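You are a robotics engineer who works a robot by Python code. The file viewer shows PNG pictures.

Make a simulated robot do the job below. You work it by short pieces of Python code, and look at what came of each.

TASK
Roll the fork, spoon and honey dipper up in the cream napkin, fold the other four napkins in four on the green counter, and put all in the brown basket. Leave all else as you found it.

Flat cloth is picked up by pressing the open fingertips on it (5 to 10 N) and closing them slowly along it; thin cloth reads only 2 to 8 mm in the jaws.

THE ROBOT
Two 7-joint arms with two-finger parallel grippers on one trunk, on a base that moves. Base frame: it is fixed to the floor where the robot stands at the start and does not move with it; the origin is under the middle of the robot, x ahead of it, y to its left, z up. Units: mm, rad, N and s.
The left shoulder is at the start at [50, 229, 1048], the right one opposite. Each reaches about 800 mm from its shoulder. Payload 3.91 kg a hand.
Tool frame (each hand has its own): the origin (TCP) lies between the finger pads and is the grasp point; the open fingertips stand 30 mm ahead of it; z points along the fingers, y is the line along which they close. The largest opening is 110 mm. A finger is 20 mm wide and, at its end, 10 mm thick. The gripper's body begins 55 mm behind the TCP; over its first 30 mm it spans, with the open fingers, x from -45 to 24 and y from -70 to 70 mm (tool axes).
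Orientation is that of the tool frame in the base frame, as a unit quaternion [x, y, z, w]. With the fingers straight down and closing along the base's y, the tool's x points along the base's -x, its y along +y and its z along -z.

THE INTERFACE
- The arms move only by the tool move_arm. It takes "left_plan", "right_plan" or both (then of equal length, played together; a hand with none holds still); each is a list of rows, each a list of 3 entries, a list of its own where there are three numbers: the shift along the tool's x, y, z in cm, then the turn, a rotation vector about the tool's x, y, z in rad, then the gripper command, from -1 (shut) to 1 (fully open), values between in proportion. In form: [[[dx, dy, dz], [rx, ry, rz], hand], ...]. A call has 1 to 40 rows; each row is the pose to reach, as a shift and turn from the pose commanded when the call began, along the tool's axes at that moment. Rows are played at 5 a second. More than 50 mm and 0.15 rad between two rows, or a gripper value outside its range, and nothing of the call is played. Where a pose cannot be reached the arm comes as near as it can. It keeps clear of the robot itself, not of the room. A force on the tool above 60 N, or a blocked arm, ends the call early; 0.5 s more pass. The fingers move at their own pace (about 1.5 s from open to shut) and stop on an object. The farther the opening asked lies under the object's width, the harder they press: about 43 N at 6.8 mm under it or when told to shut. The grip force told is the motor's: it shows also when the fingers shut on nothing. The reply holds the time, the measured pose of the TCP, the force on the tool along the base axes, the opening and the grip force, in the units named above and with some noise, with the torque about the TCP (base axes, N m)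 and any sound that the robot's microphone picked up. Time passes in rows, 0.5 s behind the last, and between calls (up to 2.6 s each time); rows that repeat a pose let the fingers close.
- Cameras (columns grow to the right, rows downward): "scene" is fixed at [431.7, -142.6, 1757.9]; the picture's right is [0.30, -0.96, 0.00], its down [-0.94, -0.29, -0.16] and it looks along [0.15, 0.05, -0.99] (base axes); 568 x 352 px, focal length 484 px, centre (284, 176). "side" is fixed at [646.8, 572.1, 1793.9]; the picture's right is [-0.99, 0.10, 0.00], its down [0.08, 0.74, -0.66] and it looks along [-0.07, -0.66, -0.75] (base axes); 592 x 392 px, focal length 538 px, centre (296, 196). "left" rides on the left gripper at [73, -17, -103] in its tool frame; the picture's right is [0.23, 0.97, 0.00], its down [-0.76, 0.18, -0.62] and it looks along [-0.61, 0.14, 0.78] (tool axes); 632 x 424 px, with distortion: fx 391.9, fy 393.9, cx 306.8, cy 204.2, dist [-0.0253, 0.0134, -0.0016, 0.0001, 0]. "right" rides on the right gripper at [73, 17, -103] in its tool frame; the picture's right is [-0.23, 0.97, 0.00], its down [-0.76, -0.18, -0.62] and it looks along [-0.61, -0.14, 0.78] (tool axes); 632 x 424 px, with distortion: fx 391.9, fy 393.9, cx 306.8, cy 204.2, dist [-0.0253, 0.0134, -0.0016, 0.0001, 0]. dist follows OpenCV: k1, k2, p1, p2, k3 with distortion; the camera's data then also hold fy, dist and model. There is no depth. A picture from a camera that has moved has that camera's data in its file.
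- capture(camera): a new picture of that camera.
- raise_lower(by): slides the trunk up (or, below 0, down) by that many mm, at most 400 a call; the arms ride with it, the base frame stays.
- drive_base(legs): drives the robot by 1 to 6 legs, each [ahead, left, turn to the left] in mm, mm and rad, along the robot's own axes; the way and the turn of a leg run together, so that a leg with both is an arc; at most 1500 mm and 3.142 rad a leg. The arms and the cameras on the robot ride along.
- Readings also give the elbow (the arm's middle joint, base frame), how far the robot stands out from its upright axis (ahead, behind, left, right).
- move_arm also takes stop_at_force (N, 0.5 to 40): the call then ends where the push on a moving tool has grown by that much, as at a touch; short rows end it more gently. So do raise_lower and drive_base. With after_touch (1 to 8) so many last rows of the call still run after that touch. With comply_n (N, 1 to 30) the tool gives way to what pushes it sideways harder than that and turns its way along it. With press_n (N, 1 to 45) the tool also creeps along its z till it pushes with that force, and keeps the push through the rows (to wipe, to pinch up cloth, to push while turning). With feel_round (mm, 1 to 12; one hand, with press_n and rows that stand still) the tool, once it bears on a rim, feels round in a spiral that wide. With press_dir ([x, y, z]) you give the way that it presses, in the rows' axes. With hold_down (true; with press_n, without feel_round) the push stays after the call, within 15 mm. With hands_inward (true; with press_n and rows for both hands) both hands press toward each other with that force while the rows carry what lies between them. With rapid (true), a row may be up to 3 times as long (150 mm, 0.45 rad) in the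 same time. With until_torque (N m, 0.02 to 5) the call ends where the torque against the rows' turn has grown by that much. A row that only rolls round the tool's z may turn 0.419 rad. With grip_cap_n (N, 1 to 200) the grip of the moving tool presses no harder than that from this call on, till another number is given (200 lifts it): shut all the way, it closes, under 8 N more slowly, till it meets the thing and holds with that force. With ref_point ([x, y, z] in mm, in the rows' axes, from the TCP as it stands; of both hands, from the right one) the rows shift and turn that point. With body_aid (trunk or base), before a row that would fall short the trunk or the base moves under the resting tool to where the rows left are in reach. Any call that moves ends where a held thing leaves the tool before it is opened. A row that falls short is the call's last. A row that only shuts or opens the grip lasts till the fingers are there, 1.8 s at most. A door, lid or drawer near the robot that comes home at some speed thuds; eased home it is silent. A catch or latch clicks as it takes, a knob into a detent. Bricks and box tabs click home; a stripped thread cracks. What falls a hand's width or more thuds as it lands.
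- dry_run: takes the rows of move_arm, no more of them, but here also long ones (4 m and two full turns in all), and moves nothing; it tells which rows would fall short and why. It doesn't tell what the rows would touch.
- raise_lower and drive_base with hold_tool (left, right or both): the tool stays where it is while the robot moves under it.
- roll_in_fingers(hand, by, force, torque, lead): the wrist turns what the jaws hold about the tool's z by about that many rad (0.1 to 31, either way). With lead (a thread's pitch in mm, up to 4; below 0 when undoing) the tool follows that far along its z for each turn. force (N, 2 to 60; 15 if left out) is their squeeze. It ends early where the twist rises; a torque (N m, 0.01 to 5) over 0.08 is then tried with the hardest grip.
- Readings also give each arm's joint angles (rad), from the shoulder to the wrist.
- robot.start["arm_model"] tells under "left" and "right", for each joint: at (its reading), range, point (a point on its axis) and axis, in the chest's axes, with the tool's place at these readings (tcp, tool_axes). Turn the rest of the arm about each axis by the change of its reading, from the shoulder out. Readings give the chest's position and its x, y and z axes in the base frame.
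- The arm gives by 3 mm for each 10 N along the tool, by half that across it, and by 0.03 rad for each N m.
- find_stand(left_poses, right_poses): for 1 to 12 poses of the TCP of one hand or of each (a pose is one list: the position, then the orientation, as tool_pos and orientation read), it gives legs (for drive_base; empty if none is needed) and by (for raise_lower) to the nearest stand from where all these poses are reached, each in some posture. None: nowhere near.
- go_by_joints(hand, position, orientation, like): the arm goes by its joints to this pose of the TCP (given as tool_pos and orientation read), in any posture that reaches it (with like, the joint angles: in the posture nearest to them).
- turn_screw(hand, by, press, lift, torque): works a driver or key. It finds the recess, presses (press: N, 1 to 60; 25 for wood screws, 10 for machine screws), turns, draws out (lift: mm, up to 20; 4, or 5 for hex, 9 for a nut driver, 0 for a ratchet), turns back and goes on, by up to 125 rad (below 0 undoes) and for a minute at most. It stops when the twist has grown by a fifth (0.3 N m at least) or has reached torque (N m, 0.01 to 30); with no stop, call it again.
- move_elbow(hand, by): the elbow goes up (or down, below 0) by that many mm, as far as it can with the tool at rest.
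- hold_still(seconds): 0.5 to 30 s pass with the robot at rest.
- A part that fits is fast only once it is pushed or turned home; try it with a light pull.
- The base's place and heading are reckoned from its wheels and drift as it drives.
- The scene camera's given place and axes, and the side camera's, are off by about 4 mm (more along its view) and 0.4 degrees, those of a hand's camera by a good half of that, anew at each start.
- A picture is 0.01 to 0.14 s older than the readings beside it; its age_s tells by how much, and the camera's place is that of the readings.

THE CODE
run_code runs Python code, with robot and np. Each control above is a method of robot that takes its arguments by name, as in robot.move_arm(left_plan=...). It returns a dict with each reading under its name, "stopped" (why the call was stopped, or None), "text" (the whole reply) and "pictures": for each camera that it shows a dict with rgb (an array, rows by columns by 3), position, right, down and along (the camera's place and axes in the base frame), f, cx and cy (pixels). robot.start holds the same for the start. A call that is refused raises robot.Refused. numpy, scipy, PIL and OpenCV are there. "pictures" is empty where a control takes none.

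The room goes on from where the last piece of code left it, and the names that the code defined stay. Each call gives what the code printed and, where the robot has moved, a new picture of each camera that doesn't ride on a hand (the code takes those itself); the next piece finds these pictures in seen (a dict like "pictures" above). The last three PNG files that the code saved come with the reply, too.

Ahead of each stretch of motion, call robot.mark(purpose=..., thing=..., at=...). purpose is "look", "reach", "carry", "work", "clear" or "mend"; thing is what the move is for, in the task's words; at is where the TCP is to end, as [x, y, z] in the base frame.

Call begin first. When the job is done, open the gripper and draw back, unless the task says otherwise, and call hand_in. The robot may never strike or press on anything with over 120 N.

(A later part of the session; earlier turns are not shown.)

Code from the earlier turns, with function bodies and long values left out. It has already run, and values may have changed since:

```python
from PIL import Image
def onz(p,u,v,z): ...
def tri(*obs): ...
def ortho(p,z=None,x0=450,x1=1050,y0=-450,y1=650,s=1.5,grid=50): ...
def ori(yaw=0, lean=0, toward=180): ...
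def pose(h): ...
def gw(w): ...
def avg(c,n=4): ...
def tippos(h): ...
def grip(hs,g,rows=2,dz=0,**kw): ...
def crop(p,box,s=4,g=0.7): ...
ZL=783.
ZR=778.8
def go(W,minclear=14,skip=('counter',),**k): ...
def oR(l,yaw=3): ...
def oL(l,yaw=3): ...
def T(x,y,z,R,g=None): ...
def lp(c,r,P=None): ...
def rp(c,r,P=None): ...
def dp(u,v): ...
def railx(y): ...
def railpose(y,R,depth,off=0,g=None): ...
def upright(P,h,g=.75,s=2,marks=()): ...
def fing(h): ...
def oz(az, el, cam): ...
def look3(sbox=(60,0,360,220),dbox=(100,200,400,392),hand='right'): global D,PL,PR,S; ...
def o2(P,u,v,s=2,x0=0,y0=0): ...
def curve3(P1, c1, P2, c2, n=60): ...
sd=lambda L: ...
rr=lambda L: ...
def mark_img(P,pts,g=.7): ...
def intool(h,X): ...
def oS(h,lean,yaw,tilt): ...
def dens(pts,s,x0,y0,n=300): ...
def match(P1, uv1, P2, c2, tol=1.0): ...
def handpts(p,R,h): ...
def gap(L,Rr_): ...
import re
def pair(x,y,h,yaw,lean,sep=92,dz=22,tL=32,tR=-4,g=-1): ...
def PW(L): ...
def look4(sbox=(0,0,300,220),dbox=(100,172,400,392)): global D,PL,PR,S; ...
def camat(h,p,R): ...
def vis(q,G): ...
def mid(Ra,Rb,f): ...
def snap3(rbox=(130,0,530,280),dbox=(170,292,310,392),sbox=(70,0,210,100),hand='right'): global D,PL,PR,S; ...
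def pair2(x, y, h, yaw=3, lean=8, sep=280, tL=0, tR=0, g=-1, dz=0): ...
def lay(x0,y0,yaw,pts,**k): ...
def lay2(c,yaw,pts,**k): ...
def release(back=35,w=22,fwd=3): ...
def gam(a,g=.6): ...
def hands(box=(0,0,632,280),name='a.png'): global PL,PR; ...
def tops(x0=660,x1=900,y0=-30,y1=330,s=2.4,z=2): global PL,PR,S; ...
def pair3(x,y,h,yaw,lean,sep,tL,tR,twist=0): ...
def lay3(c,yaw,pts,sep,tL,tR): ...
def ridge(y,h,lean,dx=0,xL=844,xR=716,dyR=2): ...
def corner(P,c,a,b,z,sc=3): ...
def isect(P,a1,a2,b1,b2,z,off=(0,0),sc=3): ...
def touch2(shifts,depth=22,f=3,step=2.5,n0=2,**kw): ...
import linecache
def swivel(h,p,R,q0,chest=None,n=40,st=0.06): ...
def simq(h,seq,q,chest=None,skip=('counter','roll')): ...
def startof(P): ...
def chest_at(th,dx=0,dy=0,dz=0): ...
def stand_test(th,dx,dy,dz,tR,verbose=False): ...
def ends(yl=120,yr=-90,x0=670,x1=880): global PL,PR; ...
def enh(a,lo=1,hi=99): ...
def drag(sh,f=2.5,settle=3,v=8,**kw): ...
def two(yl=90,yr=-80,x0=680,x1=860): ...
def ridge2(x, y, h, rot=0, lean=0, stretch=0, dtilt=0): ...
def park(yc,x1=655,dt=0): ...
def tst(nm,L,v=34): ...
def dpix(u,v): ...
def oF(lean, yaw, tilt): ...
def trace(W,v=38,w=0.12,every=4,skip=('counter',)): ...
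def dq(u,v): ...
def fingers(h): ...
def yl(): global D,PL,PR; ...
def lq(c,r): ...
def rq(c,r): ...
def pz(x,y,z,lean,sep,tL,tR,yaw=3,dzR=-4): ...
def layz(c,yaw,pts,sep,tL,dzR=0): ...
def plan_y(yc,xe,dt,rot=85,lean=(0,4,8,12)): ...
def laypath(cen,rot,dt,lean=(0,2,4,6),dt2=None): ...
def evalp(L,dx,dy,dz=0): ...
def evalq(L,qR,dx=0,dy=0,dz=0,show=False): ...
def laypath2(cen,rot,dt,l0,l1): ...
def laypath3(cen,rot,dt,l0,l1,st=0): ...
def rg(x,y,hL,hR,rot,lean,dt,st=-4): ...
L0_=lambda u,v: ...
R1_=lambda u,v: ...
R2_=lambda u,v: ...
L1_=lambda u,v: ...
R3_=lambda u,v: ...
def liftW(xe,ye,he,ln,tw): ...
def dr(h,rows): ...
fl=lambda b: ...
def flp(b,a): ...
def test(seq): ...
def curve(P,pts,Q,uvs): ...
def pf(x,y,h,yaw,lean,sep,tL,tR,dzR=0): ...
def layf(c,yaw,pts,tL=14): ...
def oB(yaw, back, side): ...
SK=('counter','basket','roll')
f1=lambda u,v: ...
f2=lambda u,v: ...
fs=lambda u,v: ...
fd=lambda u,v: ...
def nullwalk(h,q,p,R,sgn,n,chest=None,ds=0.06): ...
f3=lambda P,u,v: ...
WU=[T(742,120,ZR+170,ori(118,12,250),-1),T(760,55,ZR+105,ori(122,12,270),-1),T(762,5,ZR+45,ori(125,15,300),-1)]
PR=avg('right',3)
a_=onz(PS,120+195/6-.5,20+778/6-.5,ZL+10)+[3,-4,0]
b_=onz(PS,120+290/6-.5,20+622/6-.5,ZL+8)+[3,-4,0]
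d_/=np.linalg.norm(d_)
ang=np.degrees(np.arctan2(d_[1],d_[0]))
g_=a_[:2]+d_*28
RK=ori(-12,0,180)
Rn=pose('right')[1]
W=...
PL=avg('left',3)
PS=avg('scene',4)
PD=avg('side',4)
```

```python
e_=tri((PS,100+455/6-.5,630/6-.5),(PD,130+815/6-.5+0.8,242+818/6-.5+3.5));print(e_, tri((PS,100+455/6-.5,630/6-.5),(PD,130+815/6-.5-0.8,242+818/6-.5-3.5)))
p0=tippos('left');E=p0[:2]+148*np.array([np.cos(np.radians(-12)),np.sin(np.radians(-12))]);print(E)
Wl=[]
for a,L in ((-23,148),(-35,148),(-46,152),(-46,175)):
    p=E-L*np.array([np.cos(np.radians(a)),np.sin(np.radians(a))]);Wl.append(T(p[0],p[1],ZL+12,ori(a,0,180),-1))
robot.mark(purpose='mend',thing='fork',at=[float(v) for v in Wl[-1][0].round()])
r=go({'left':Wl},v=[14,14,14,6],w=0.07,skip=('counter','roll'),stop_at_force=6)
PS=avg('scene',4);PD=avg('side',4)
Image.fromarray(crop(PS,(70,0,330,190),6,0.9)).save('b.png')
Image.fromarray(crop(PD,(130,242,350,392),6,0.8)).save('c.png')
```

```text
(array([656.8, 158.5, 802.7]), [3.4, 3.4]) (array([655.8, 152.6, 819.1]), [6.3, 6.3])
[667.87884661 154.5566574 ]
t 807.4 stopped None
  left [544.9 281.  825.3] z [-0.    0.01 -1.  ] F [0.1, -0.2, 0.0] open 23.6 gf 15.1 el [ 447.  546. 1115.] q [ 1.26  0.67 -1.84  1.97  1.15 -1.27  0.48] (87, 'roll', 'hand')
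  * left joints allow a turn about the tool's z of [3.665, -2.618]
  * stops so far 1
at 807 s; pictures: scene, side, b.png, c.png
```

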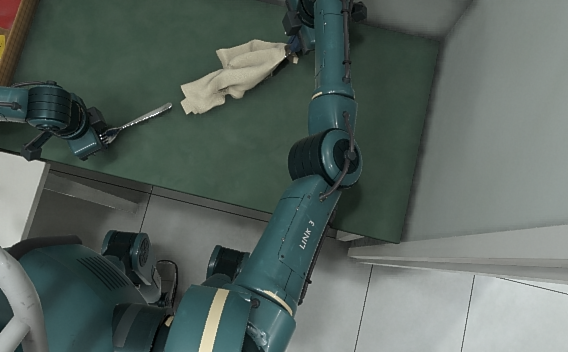

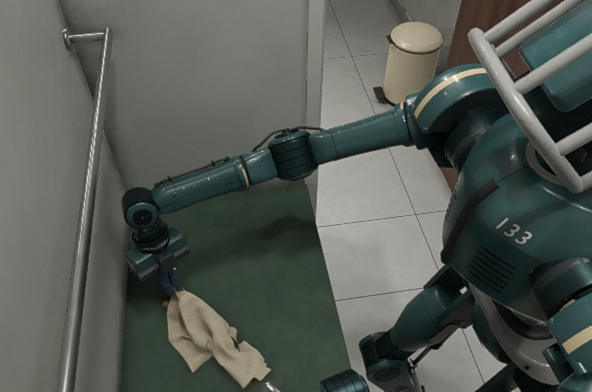

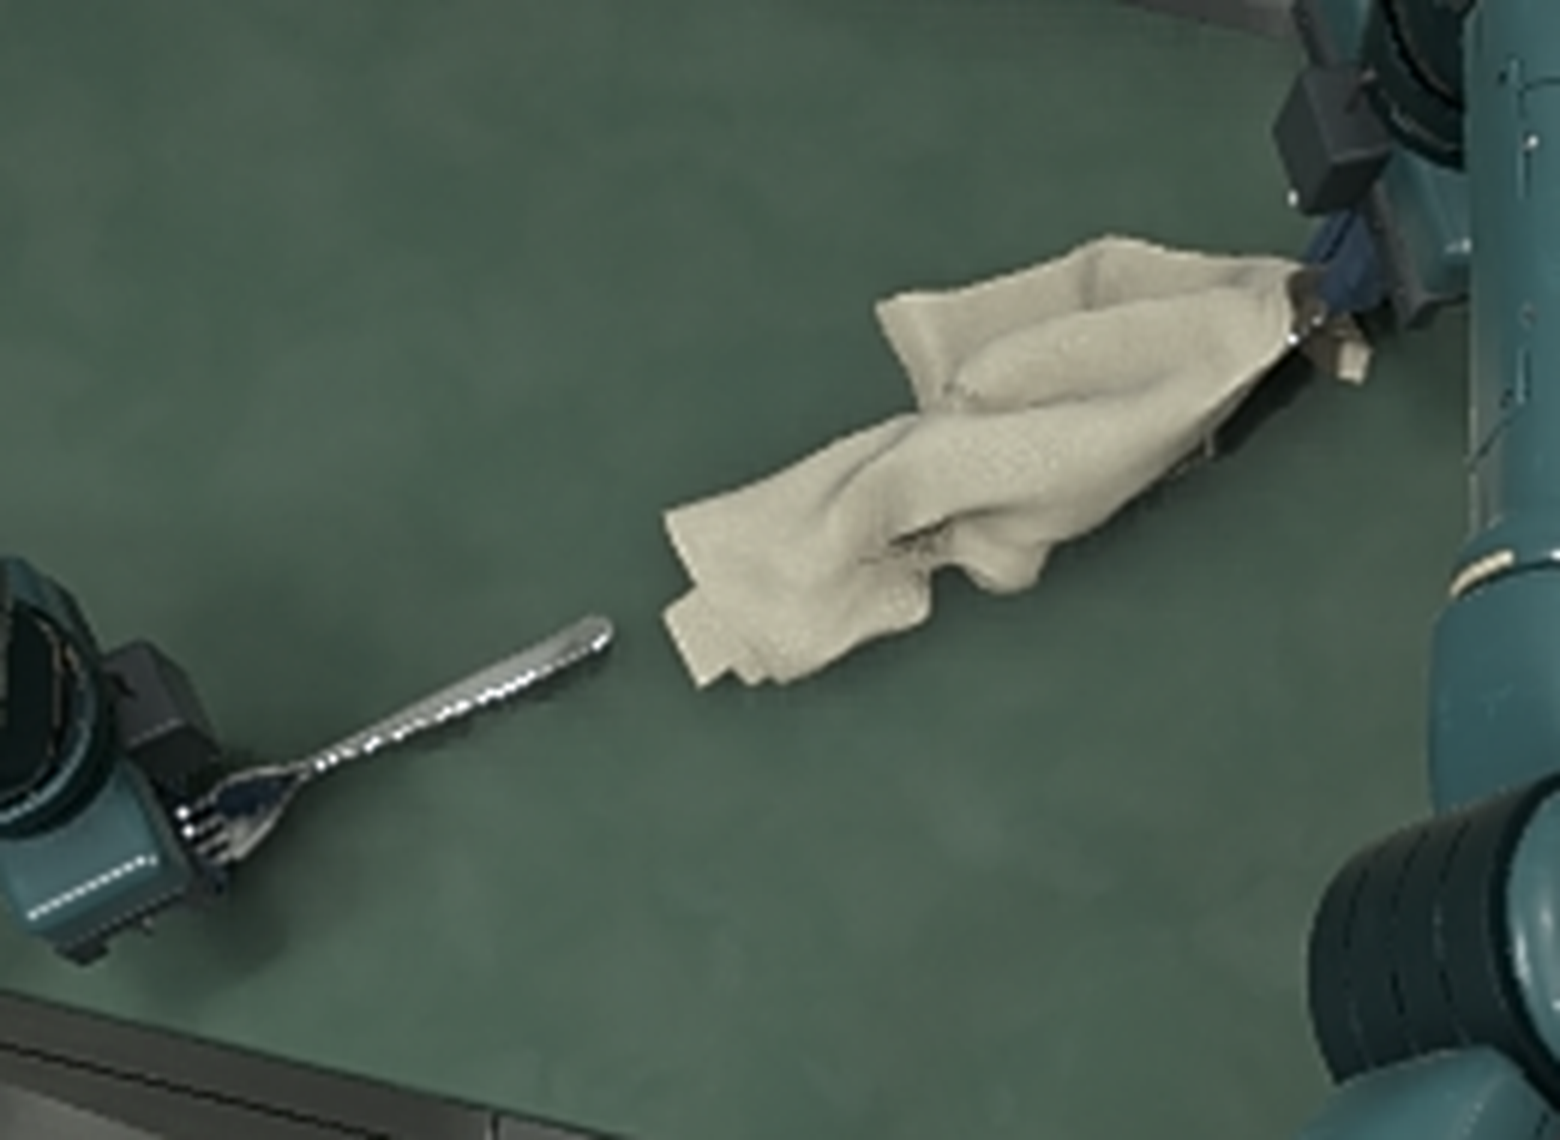

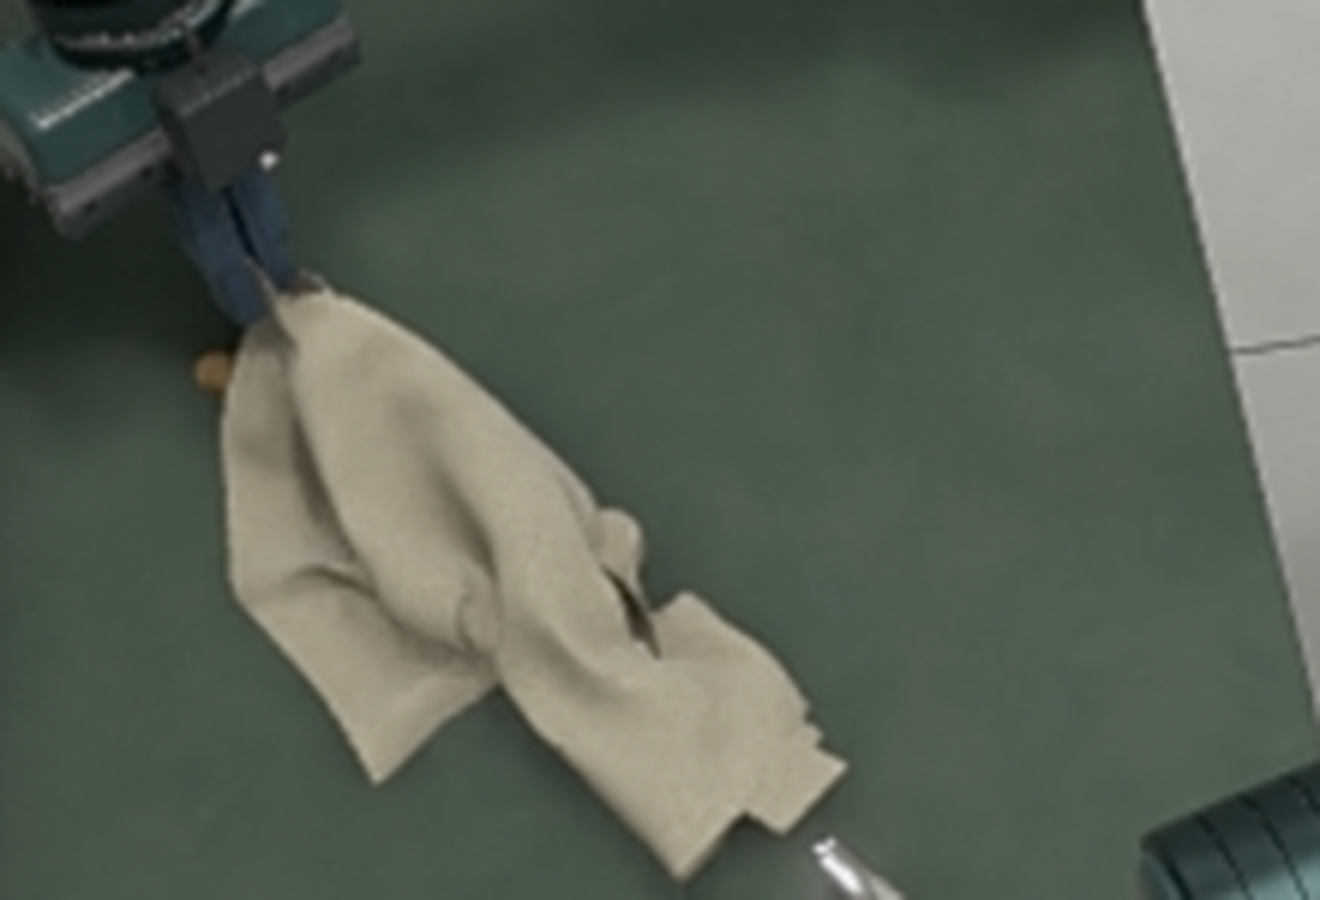

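```python
W={'left':[T(548,350,ZL+28,ori(-22,3,0),-1),T(560,435,ZL+14,ori(0,8,0),-1),T(560,440,ZL+3,ori(0,8,0),-1)],
   'right':[T(800,-62,ZR+42,ori(120,12,290),-1),T(760,-75,ZR+34,ori(112,10,280),-1),T(755,-76,ZR+32,ori(112,10,280),-1)]}
trace(W,skip=('counter','roll','basket'),v=[24,24,8],every=20)
robot.mark(purpose='mend',thing='fork',at=[564,440,816])
r=go(W,v=[24,24,8],skip=SK)
r=grip(['left'],gw(38),rows=1,grip_cap_n=200)
W={'left':[T(562,438,ZL+45,ori(-5,8,0),gw(42)),T(665,190,ZL+105,oB(38,0,0),gw(100))]}
r=go(W,v=[22,38],skip=SK)
PL=avg('left',5);PS=avg('scene',4);PD=avg('side',4)
Image.fromarray(crop(PL,(0,0,632,330),3,0.9)).save('a.png')
Image.fromarray(crop(PD,(130,242,350,392),6,0.8)).save('c.png')
```

```text
left 10 0 [ 1.24  0.98 -1.77  1.75  1.38 -1.25  0.69] [ 375.  606. 1132.] (115, 'white', 'hand')
  worst (115, 'white', 'hand', 10)
    right 10 0 [ 0.8   0.64 -0.83  1.33  1.11 -1.54 -1.38] [ 501. -263. 1027.] (38, 'frame', 'upper')
  worst (22, 'back', 'hand', 0)
every row is in reach
gap 355.0
t 810.0 stopped None
  left [565.2 439.6 815.1] z [-0.13 -0.   -0.99] F [0.4, -0.7, 0.9] open 23.6 gf 15.1 el [ 376.  606. 1133.] q [ 1.25  0.98 -1.78  1.75  1.39 -1.24  0.69] (3, 'basket', 'hand')
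  right [756.  -81.4 840.7] z [-0.03  0.17 -0.99] F [0.1, 1.0, 1.2] open 2.2 gf 43.1 el [ 501. -262. 1026.] q [ 0.8   0.64 -0.82  1.33  1.1  -1.55 -1.38] (39, 'frame', 'upper')
  * left joints allow a turn about the tool's z of [3.665, -2.269]
  * right joints allow a turn about the tool's z of [5.236, -1.571]
  * stops so far 1
t 810.6 stopped None
  left [565.2 439.6 815. ] z [-0.14 -0.01 -0.99] F [0.3, -0.4, 0.3] open 37.5 gf 0.0 el [ 376.  606. 1133.] q [ 1.25  0.98 -1.78  1.74  1.39 -1.24  0.68] (2, 'basket', 'hand')
  * left_mean force [0.25, -0.46, 0.52]
  * right_mean force [0.27, 0.92, 1.08]
  * left joints allow a turn about the tool's z of [3.665, -2.269]
  * stops so far 1
t 814.0 stopped None
  left [664.6 189.  917.9] z [-0.  0. -1.] F [-0.2, -0.3, 0.3] open 100.4 gf 0.1 el [ 518.  447. 1154.] q [ 1.44  0.29 -1.67  1.52  1.45 -1.43  0.21] (161, 'roll', 'hand')
  * left joints allow a turn about the tool's z of [3.142, -2.793]
  * stops so far 1
at 814 s; pictures: scene, side, a.png, c.png
```

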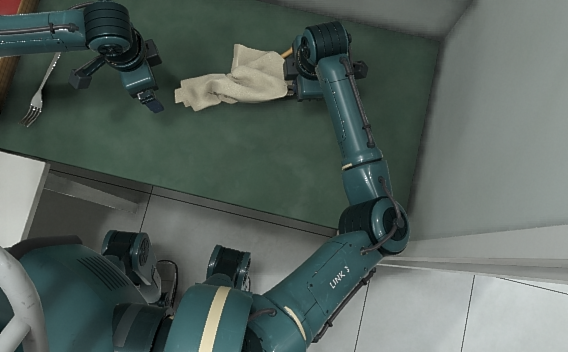

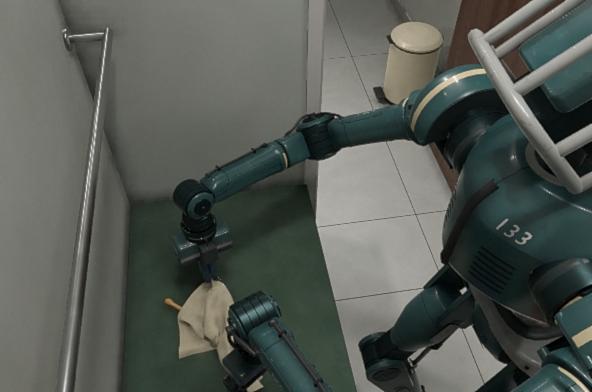

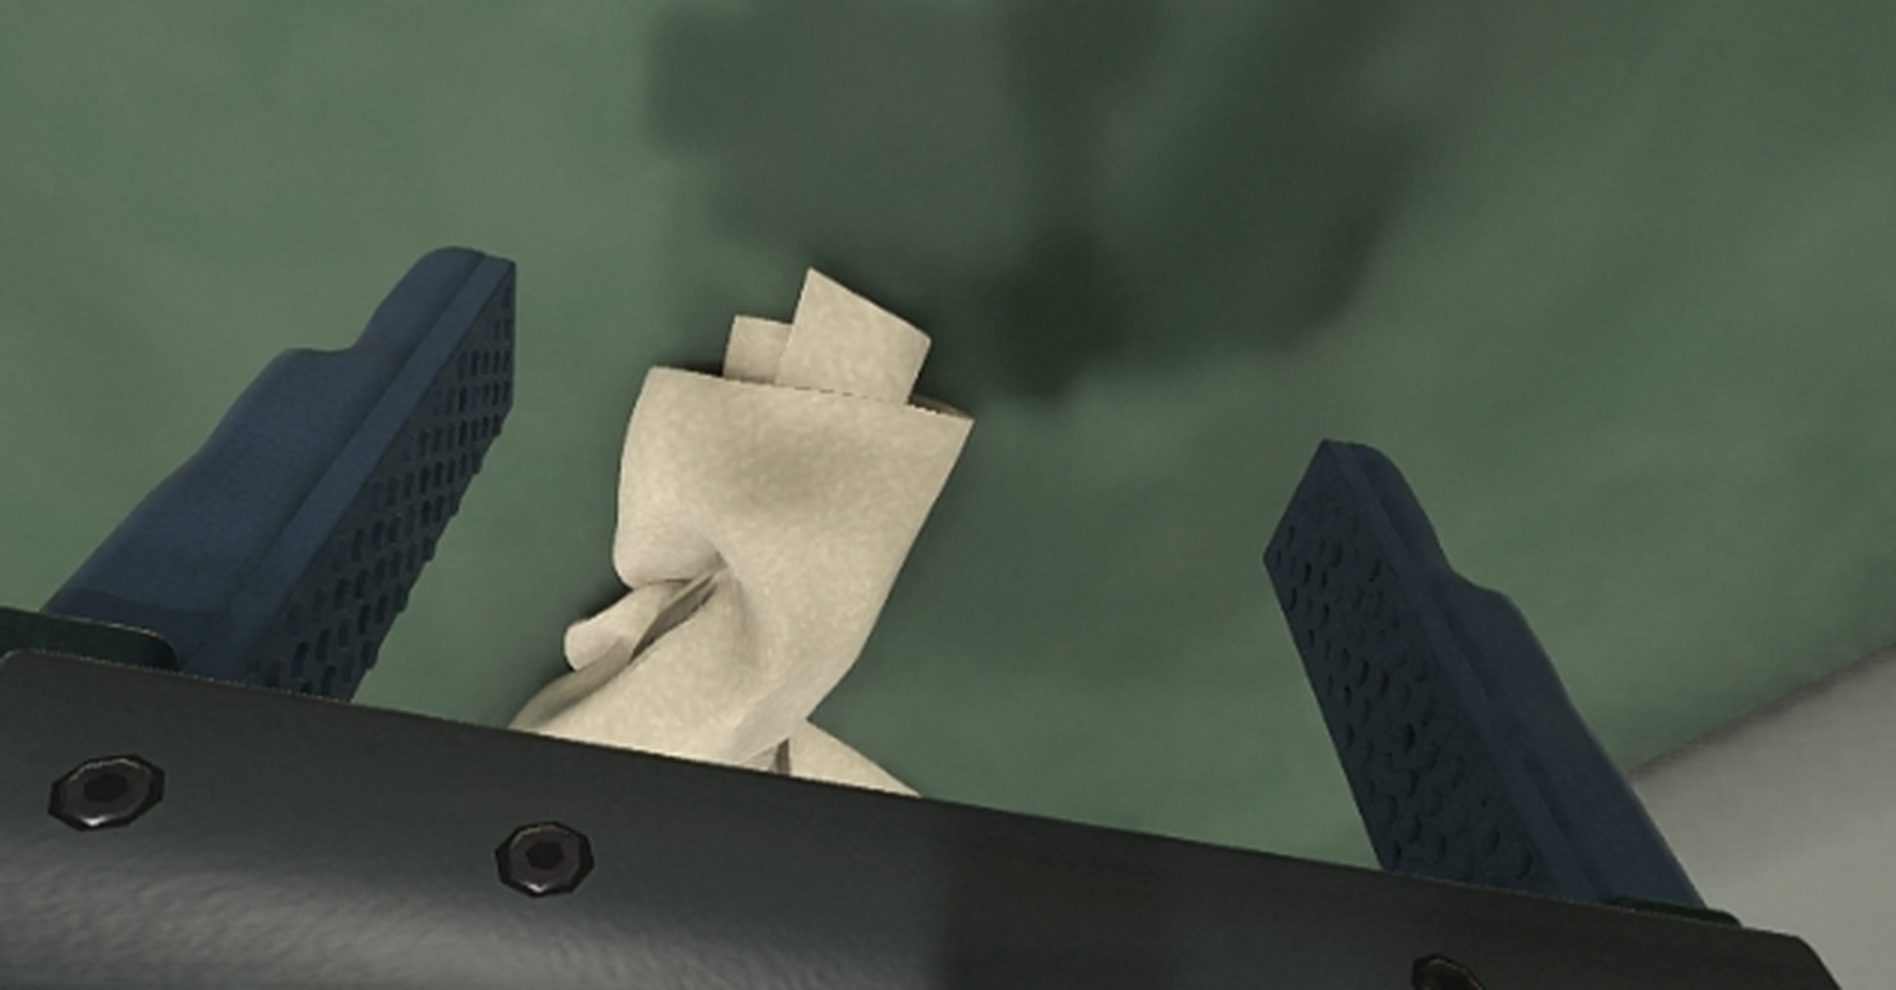

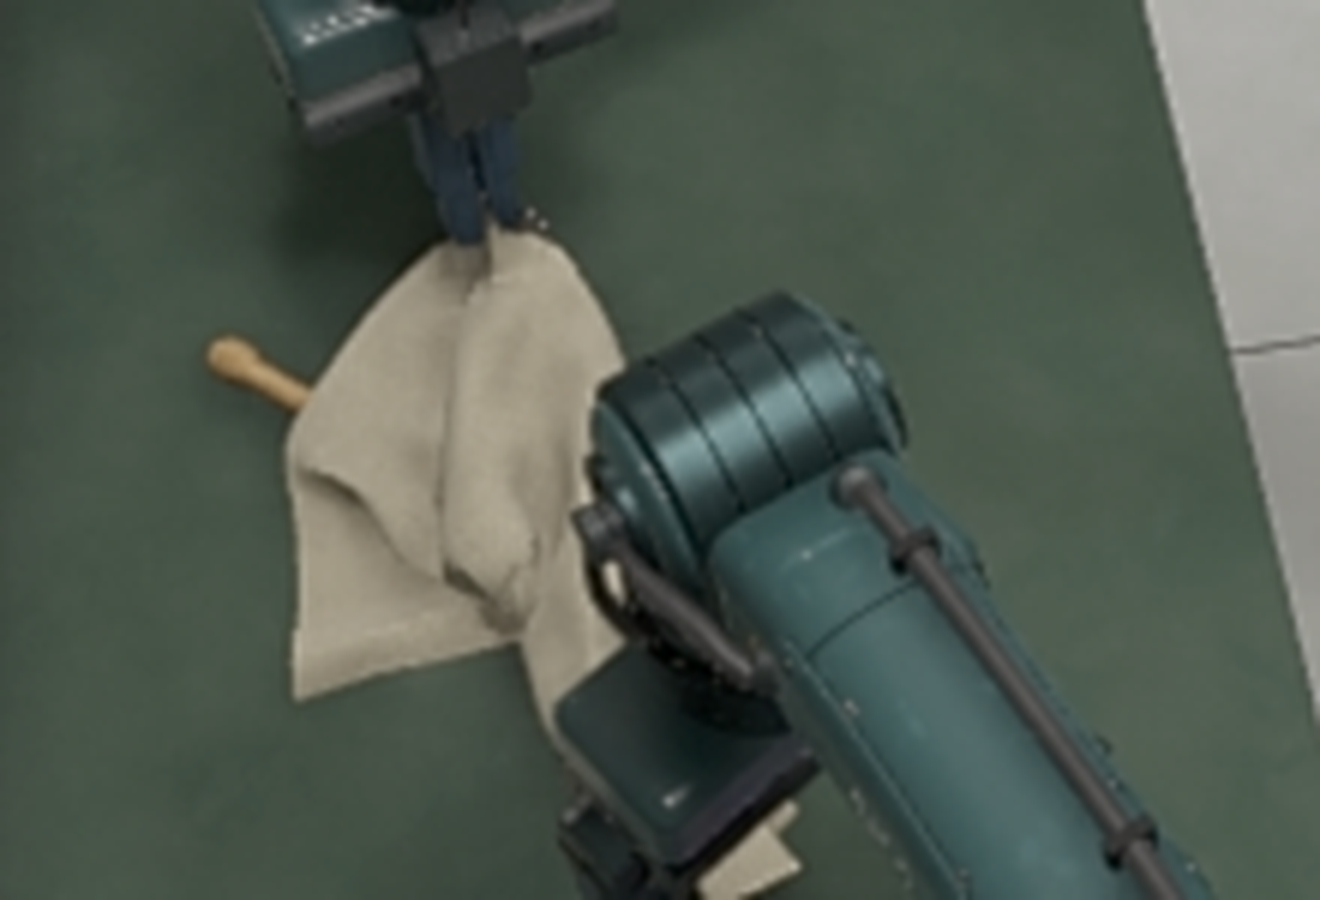

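```python
W={'left':[T(752,45,ZL+88,oB(15,2,4),gw(105))]}
trace(W,skip=('counter','roll'));print(gap(W['left'][0],pose('right')))
robot.mark(purpose='mend',thing='cream napkin',at=[float(v) for v in W['left'][0][0].round()])
r=go(W,v=32,skip=SK)
PL=avg('left',8);PLm=PL;PR=avg('right',6)
Image.fromarray(crop(PL,(0,0,632,330),3,0.8)).save('a.png')
Image.fromarray(crop(PR,(100,0,580,300),4,0.8)).save('b.png')
```

```text
left 3 0 [ 1.41 -0.22 -1.69  0.82  1.46 -1.43 -0.28] [ 532.  291. 1146.] (123, 'back', 'hand')
    left 5 82 [ 1.37 -0.38 -1.64  0.36  1.41 -1.43 -0.57] [ 518.  241. 1138.] (79, 'back', 'hand')
  worst (79, 'back', 'hand', 5)
left hand would fall short: row 6 (row 6: joint 2 at its end (1 is at the shoulder); short by 8.0 mm and 0.017 rad; the last pose is in reach with the trunk moved by -100.0 mm; with body_aid the robot looks for a place from which the rows are in reach)
40.8
Traceback (most recent call last):
  File "code390", line 4, in <module>
    r=go(W,v=32,skip=SK)
  File "code57", line 8, in go
    return _go(W,**k)
  File "code8", line 59, in go
    if 'fall short' in d['text']: raise RuntimeError(d['text'])
                                  ^^^^^^^^^^^^^^^^^^^^^^^^^^^^^
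RuntimeError: left hand would fall short: row 7 (row 7: joint 2 at its end (1 is at the shoulder); short by 8.0 mm and 0.017 rad; the last pose is in reach with the trunk moved by -100.0 mm; with body_aid the robot looks for a place from which the rows are in reach)
at 814 s; pictures: scene, side
```

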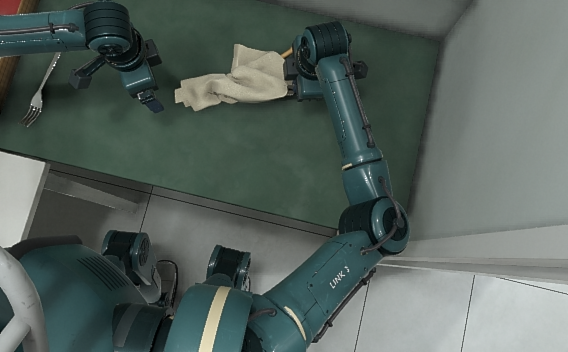

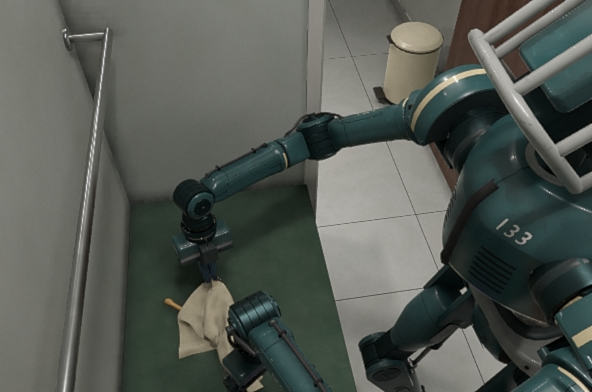

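```python
W={'left':[T(728,62,ZL+85,oB(22,6,-2),gw(105))]}
trace(W,skip=('counter','roll'));print(gap(W['left'][0],pose('right')))
robot.mark(purpose='mend',thing='cream napkin',at=[float(v) for v in W['left'][0][0].round()])
r=go(W,v=32,skip=SK)
PL=avg('left',8);PLm=PL;PR=avg('right',6)
Image.fromarray(crop(PL,(0,0,632,330),3,0.8)).save('a.png')
Image.fromarray(crop(PR,(100,0,580,300),4,0.8)).save('b.png')
```

```text
left 3 0 [ 1.4  -0.04 -1.68  1.14  1.4  -1.35 -0.04] [ 535.  347. 1143.] (143, 'back', 'hand')
    left 5 0 [ 1.39 -0.15 -1.68  0.97  1.39 -1.32 -0.15] [ 533.  311. 1139.] (133, 'back', 'hand')
  worst (133, 'back', 'hand', 5)
every row is in reach
76.9
t 815.6 stopped None
  left [724.8  64.  897.7] z [ 0.11 -0.03 -0.99] F [-0.4, 0.0, 0.6] open 103.5 gf 0.1 el [ 533.  312. 1139.] q [ 1.39 -0.15 -1.68  0.98  1.39 -1.32 -0.15] (133, 'back', 'hand')
  * left joints allow a turn about the tool's z of [2.793, -3.142]
  * stops so far 1
at 816 s; pictures: scene, side, a.png, b.png
```

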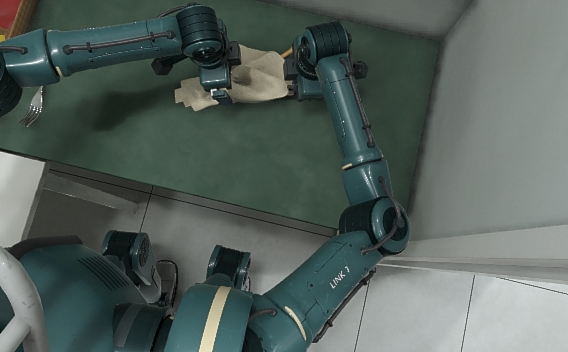

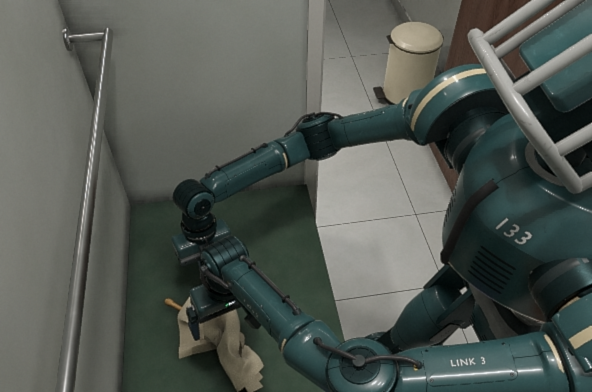

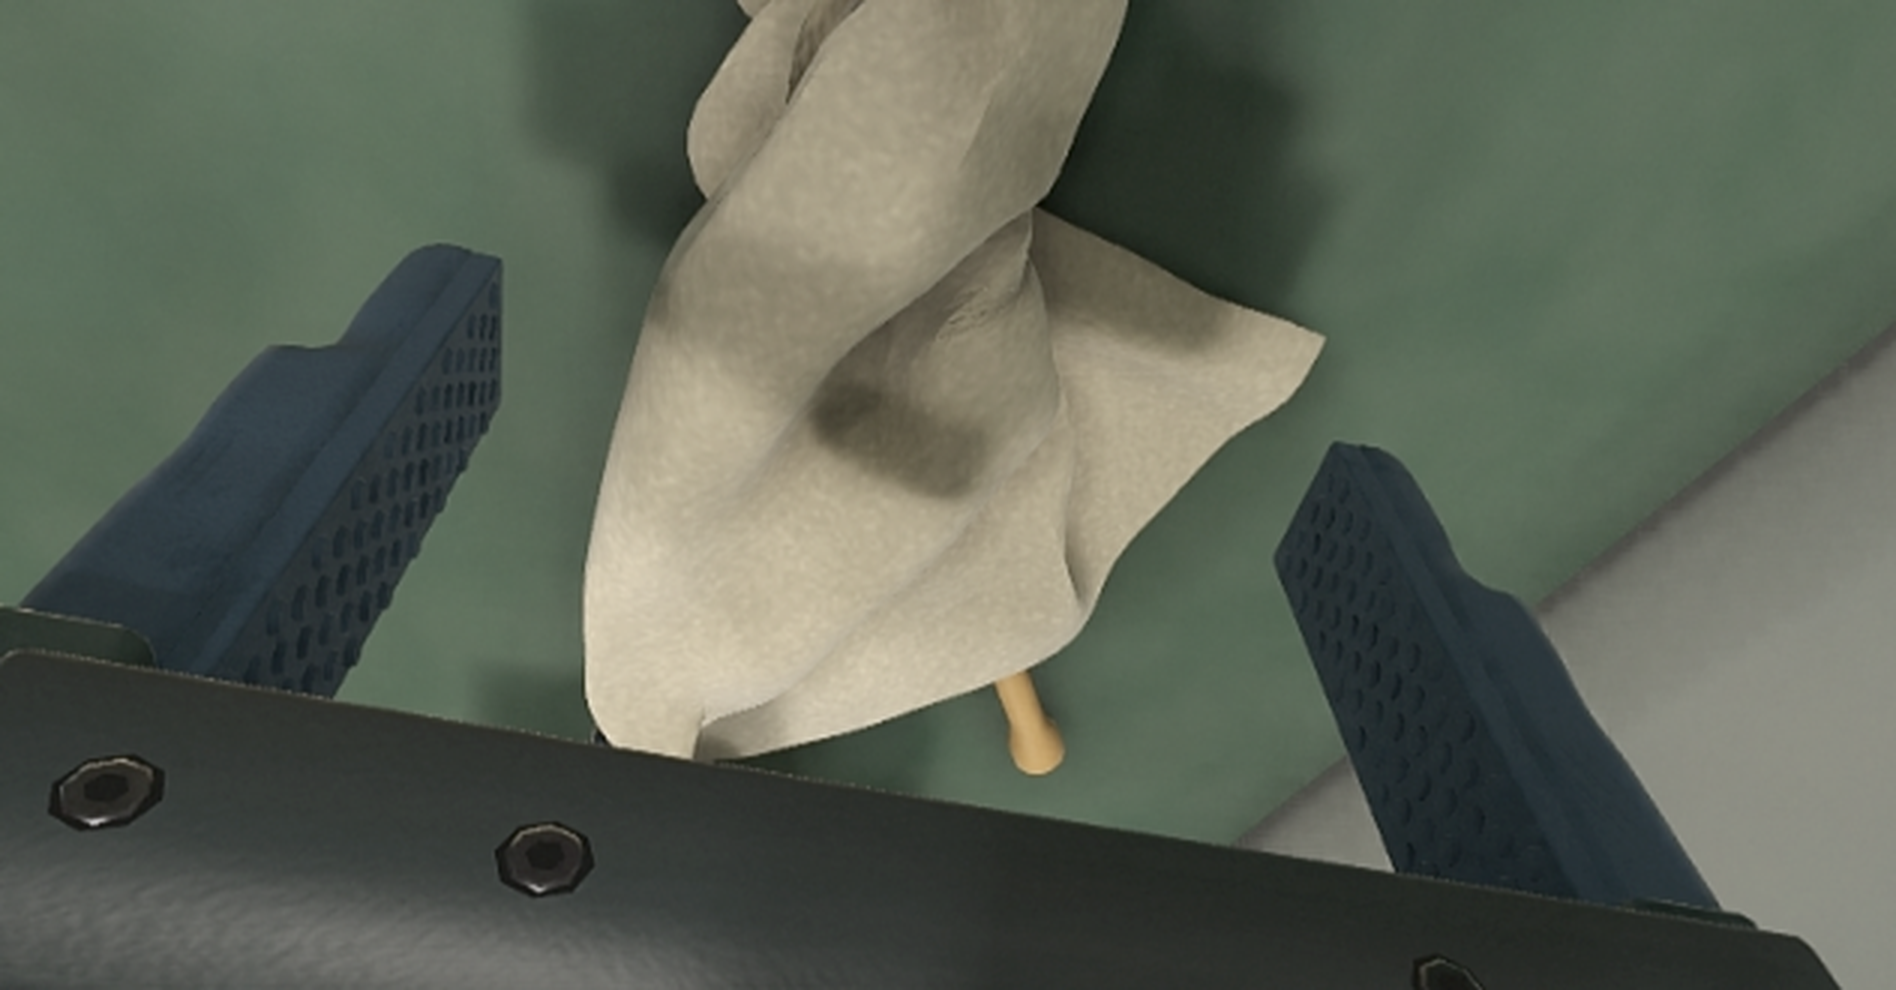

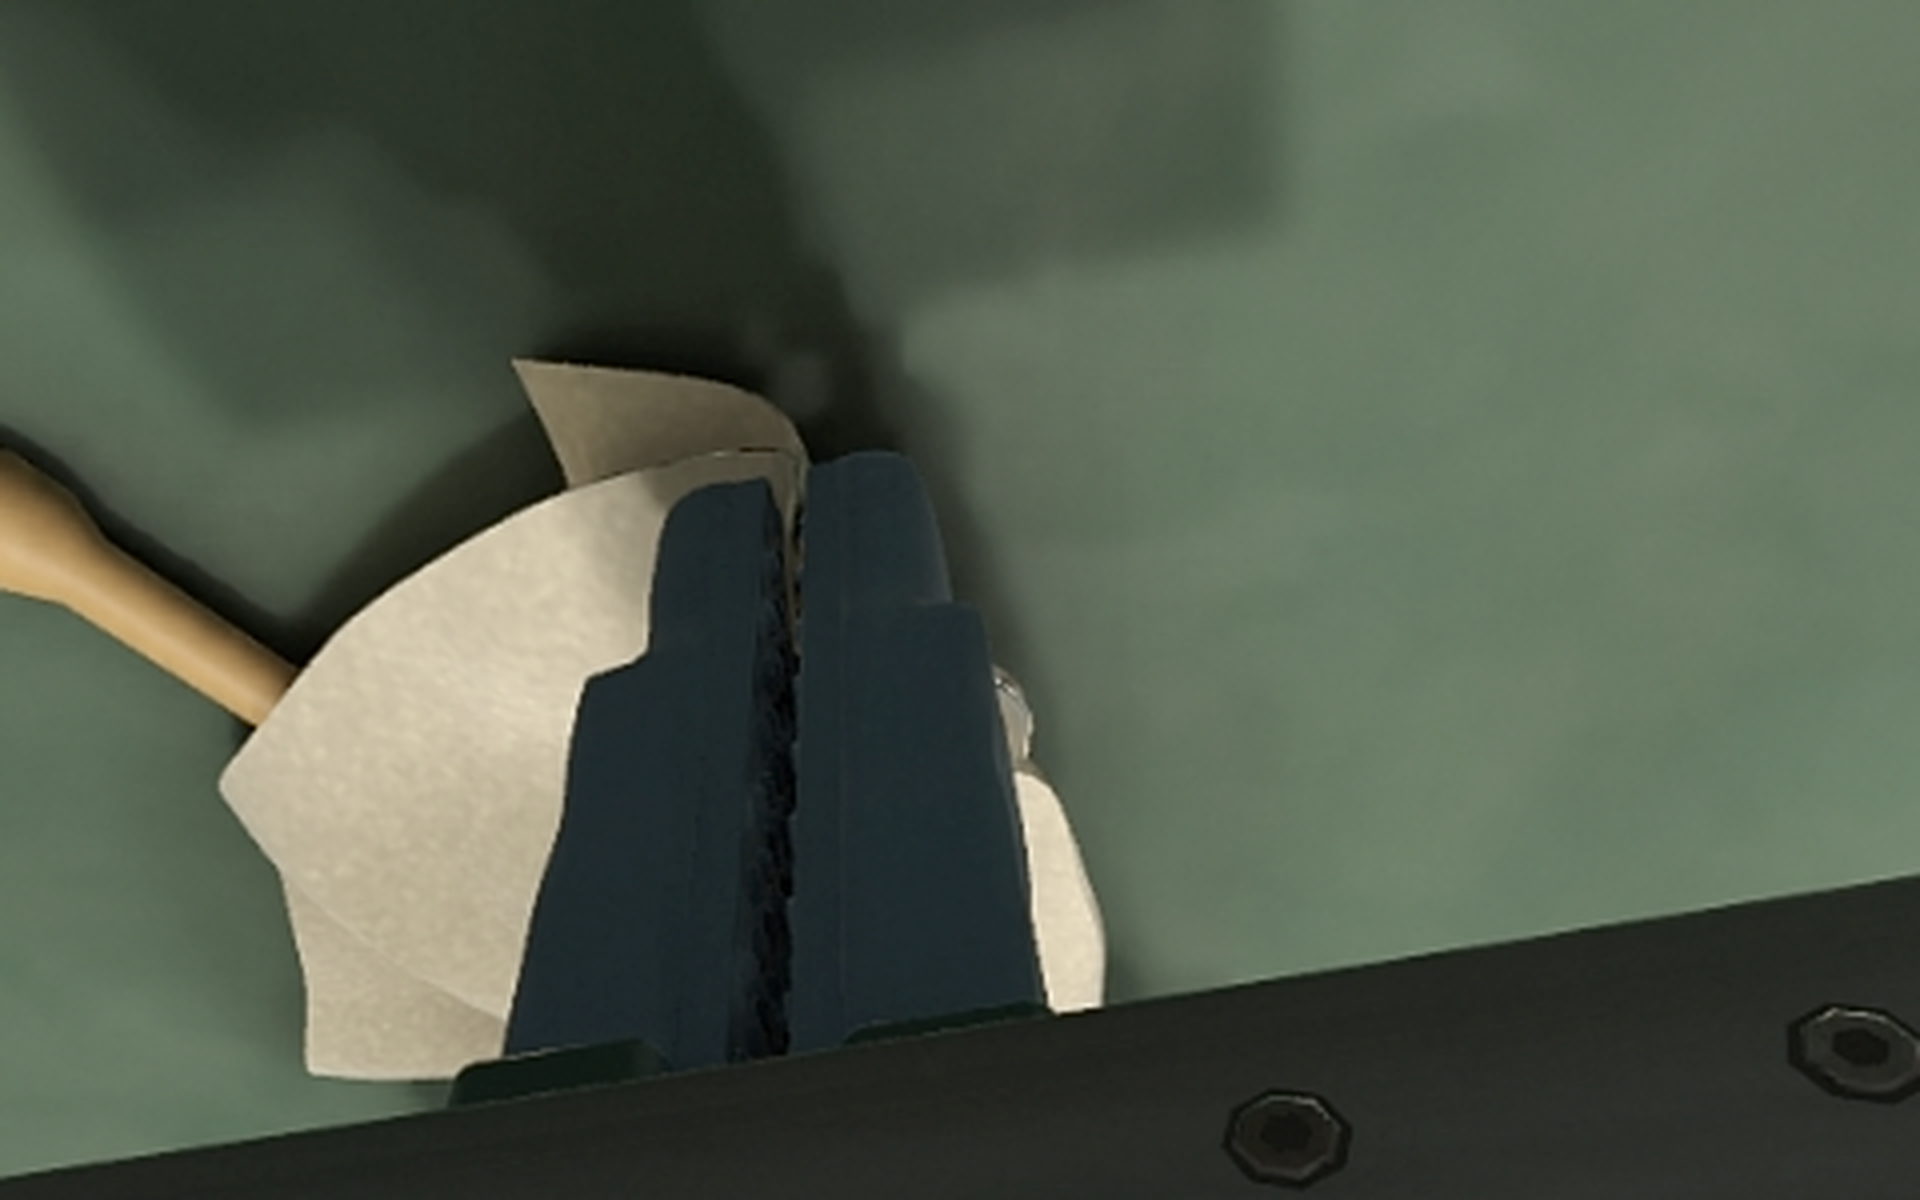

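```python
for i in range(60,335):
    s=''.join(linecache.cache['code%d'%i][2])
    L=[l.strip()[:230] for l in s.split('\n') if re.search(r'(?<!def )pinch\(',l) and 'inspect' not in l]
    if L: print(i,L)
for n,(u,v) in dict(I1=(1325,338),hem1=(1040,208),side1=(1285,405),side2=(1120,560),G=(1085,620),knob=(1038,760),hand=(1015,680),snag=(980,300)).items():
    print(n,onz(PLm,u/3-.5,v/3-.5,ZL+2).round(1),onz(PLm,u/3-.5,v/3-.5,ZL+8).round(1),onz(PLm,u/3-.5,v/3-.5,ZL+28).round(1))
for n,(u,v) in dict(knob=(20,520),hand=(280,695),T1=(513,360)).items():
    print('R',n,onz(PR,100+u/4-.5,v/4-.5,ZR+2).round(1),onz(PR,100+u/4-.5,v/4-.5,ZR+8).round(1))
```

```text
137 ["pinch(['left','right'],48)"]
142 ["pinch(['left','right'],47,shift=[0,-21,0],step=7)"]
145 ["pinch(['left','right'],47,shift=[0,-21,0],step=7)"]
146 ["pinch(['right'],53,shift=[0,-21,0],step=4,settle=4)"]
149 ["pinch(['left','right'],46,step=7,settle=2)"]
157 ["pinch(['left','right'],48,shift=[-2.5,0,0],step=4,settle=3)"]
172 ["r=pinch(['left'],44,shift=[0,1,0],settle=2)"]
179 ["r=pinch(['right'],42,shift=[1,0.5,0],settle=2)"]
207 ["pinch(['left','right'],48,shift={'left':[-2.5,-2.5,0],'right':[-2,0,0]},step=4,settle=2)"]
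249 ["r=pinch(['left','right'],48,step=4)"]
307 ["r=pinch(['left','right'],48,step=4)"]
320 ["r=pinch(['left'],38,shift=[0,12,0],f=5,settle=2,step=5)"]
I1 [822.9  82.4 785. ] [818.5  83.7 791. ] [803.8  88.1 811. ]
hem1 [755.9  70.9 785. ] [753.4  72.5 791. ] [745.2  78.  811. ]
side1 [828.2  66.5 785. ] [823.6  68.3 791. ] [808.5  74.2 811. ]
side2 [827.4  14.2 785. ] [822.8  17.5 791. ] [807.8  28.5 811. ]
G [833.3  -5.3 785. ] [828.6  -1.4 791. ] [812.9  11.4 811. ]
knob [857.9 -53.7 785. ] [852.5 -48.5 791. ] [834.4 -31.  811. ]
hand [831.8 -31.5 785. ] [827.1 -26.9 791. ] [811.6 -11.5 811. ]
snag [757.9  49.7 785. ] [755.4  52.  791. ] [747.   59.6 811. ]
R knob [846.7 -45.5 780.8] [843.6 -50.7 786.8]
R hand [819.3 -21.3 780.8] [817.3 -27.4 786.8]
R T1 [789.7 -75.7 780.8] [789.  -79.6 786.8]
at 816 s; pictures: none, as the robot has not moved
```

```python
RI=ori(3,22,183)      # left: closing along y, camera on the robot's side, wrist toward the robot
RD=ori(138,12,228-90+90)  # right: closing across the dipper's handle
RD=ori(138,14,138)
print(RD.round(2))
Rn=pose('right')[1]
W={'left':[T(740,70,ZL+85,oB(45,10,-2),gw(80)),T(780,62,ZL+65,ori(-15,18,178),gw(55)),T(808,52,ZL+22,RI,gw(44))],
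   'right':[T(757,-80,ZR+55,Rn,gw(22)),T(800,-60,ZR+60,ori(128,10,170),gw(34)),T(829,-37,ZR+30,RD,gw(34))]}
trace(W,skip=('counter','roll'),v=25)
```

```text
[[ 0.72 -0.67  0.18]
 [-0.65 -0.74 -0.16]
 [ 0.24  0.   -0.97]]
    left 3 0 [ 1.38 -0.12 -1.68  1.02  1.32 -1.28  0.29] [ 533.  321. 1137.] (126, 'back', 'hand')
    left 7 0 [ 1.34 -0.2  -1.7   0.87  1.19 -1.19  0.73] [ 528.  297. 1125.] (118, 'back', 'hand')
    left 11 34 [ 1.21 -0.38 -1.68  0.41  1.08 -1.03  0.93] [ 505.  240. 1095.] (103, 'back', 'hand')
  worst (103, 'back', 'hand', 11)
    right 3 0 [ 0.83  0.66 -0.81  1.36  1.12 -1.6  -1.37] [ 504. -266. 1034.] (34, 'part', 'upper')
    right 7 0 [ 0.92  0.58 -0.95  1.36  0.89 -1.55 -1.5 ] [ 524. -243. 1043.] (56, 'part', 'upper')
    right 11 0 [ 1.01  0.39 -1.1   1.08  0.77 -1.49 -1.69] [ 551. -183. 1048.] (47, 'back', 'hand')
  worst (34, 'part', 'upper', 2)
every row is in reach
gap 0.8
at 816 s; pictures: scene, side
```

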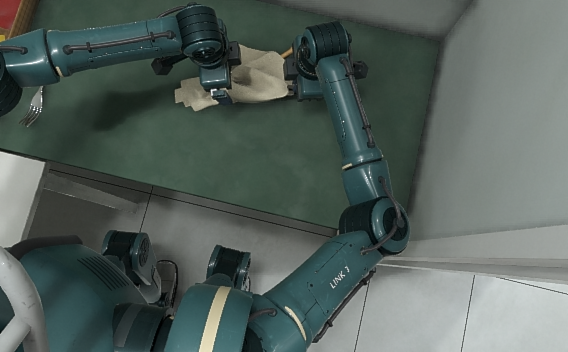

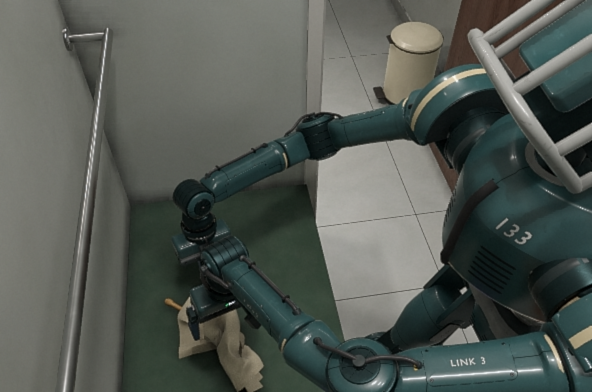

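```python
robot.mark(purpose='mend',thing='honey dipper',at=[826,-33,838])
r=go({'right':[T(755,-78,ZR+22,Rn,-1),T(756,-80,ZR+22,Rn,gw(20))]},v=10,skip=SK,quiet=True)
RD=ori(140,12,140)
W={'left':[T(710,90,ZL+80,oB(26,4,0),gw(90)),T(685,130,ZL+62,oB(30,2,0),gw(70)),T(662,160,ZL+42,oB(32,0,0),gw(60))],
   'right':[T(760,-88,ZR+58,Rn,gw(24)),T(800,-62,ZR+62,ori(128,10,170),gw(34)),T(829,-37,ZR+36,RD,gw(36))]}
trace(W,skip=('counter','roll'),v=25,every=20)
r=go(W,v=25,skip=SK)
PL=avg('left',6);PR=avg('right',6)
Image.fromarray(crop(PL,(100,0,580,300),4,0.9)).save('a.png')
Image.fromarray(crop(PR,(100,0,580,300),3,0.8)).save('b.png')
Image.fromarray(np.hstack([gam(ortho(PL,ZL+6,610,740,80,210,6,10),0.9),gam(ortho(PR,ZR+7,750,880,-100,30,6,10),0.9)])).save('c.png')
```

```text
left 8 0 [ 1.33  0.19 -1.73  1.4   1.37 -1.33  0.12] [ 521.  415. 1120.] (182, 'back', 'hand')
  worst (137, 'back', 'hand', 0)
    right 8 0 [ 1.02  0.39 -1.08  1.07  0.8  -1.5  -1.74] [ 552. -185. 1051.] (43, 'back', 'hand')
  worst (31, 'part', 'upper', 1)
every row is in reach
gap 89.9
t 819.2 stopped None
  left [661.5 159.9 854.5] z [ 0. -0. -1.] F [-0.1, -0.3, 0.3] open 58.9 gf 0.1 el [ 521.  415. 1121.] q [ 1.34  0.19 -1.74  1.41  1.37 -1.32  0.13] (97, 'roll', 'hand')
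  right [824.  -33.3 845.1] z [ 0.16 -0.13 -0.98] F [0.2, 0.7, 0.5] open 34.1 gf 0.1 el [ 553. -187. 1053.] q [ 1.03  0.4  -1.1   1.08  0.82 -1.5  -1.74] (43, 'back', 'hand')
  * left joints allow a turn about the tool's z of [3.142, -2.967]
  * right joints allow a turn about the tool's z of [5.411, -1.396]
  * stops so far 1
at 819 s; pictures: scene, side, a.png, b.png, c.png
```

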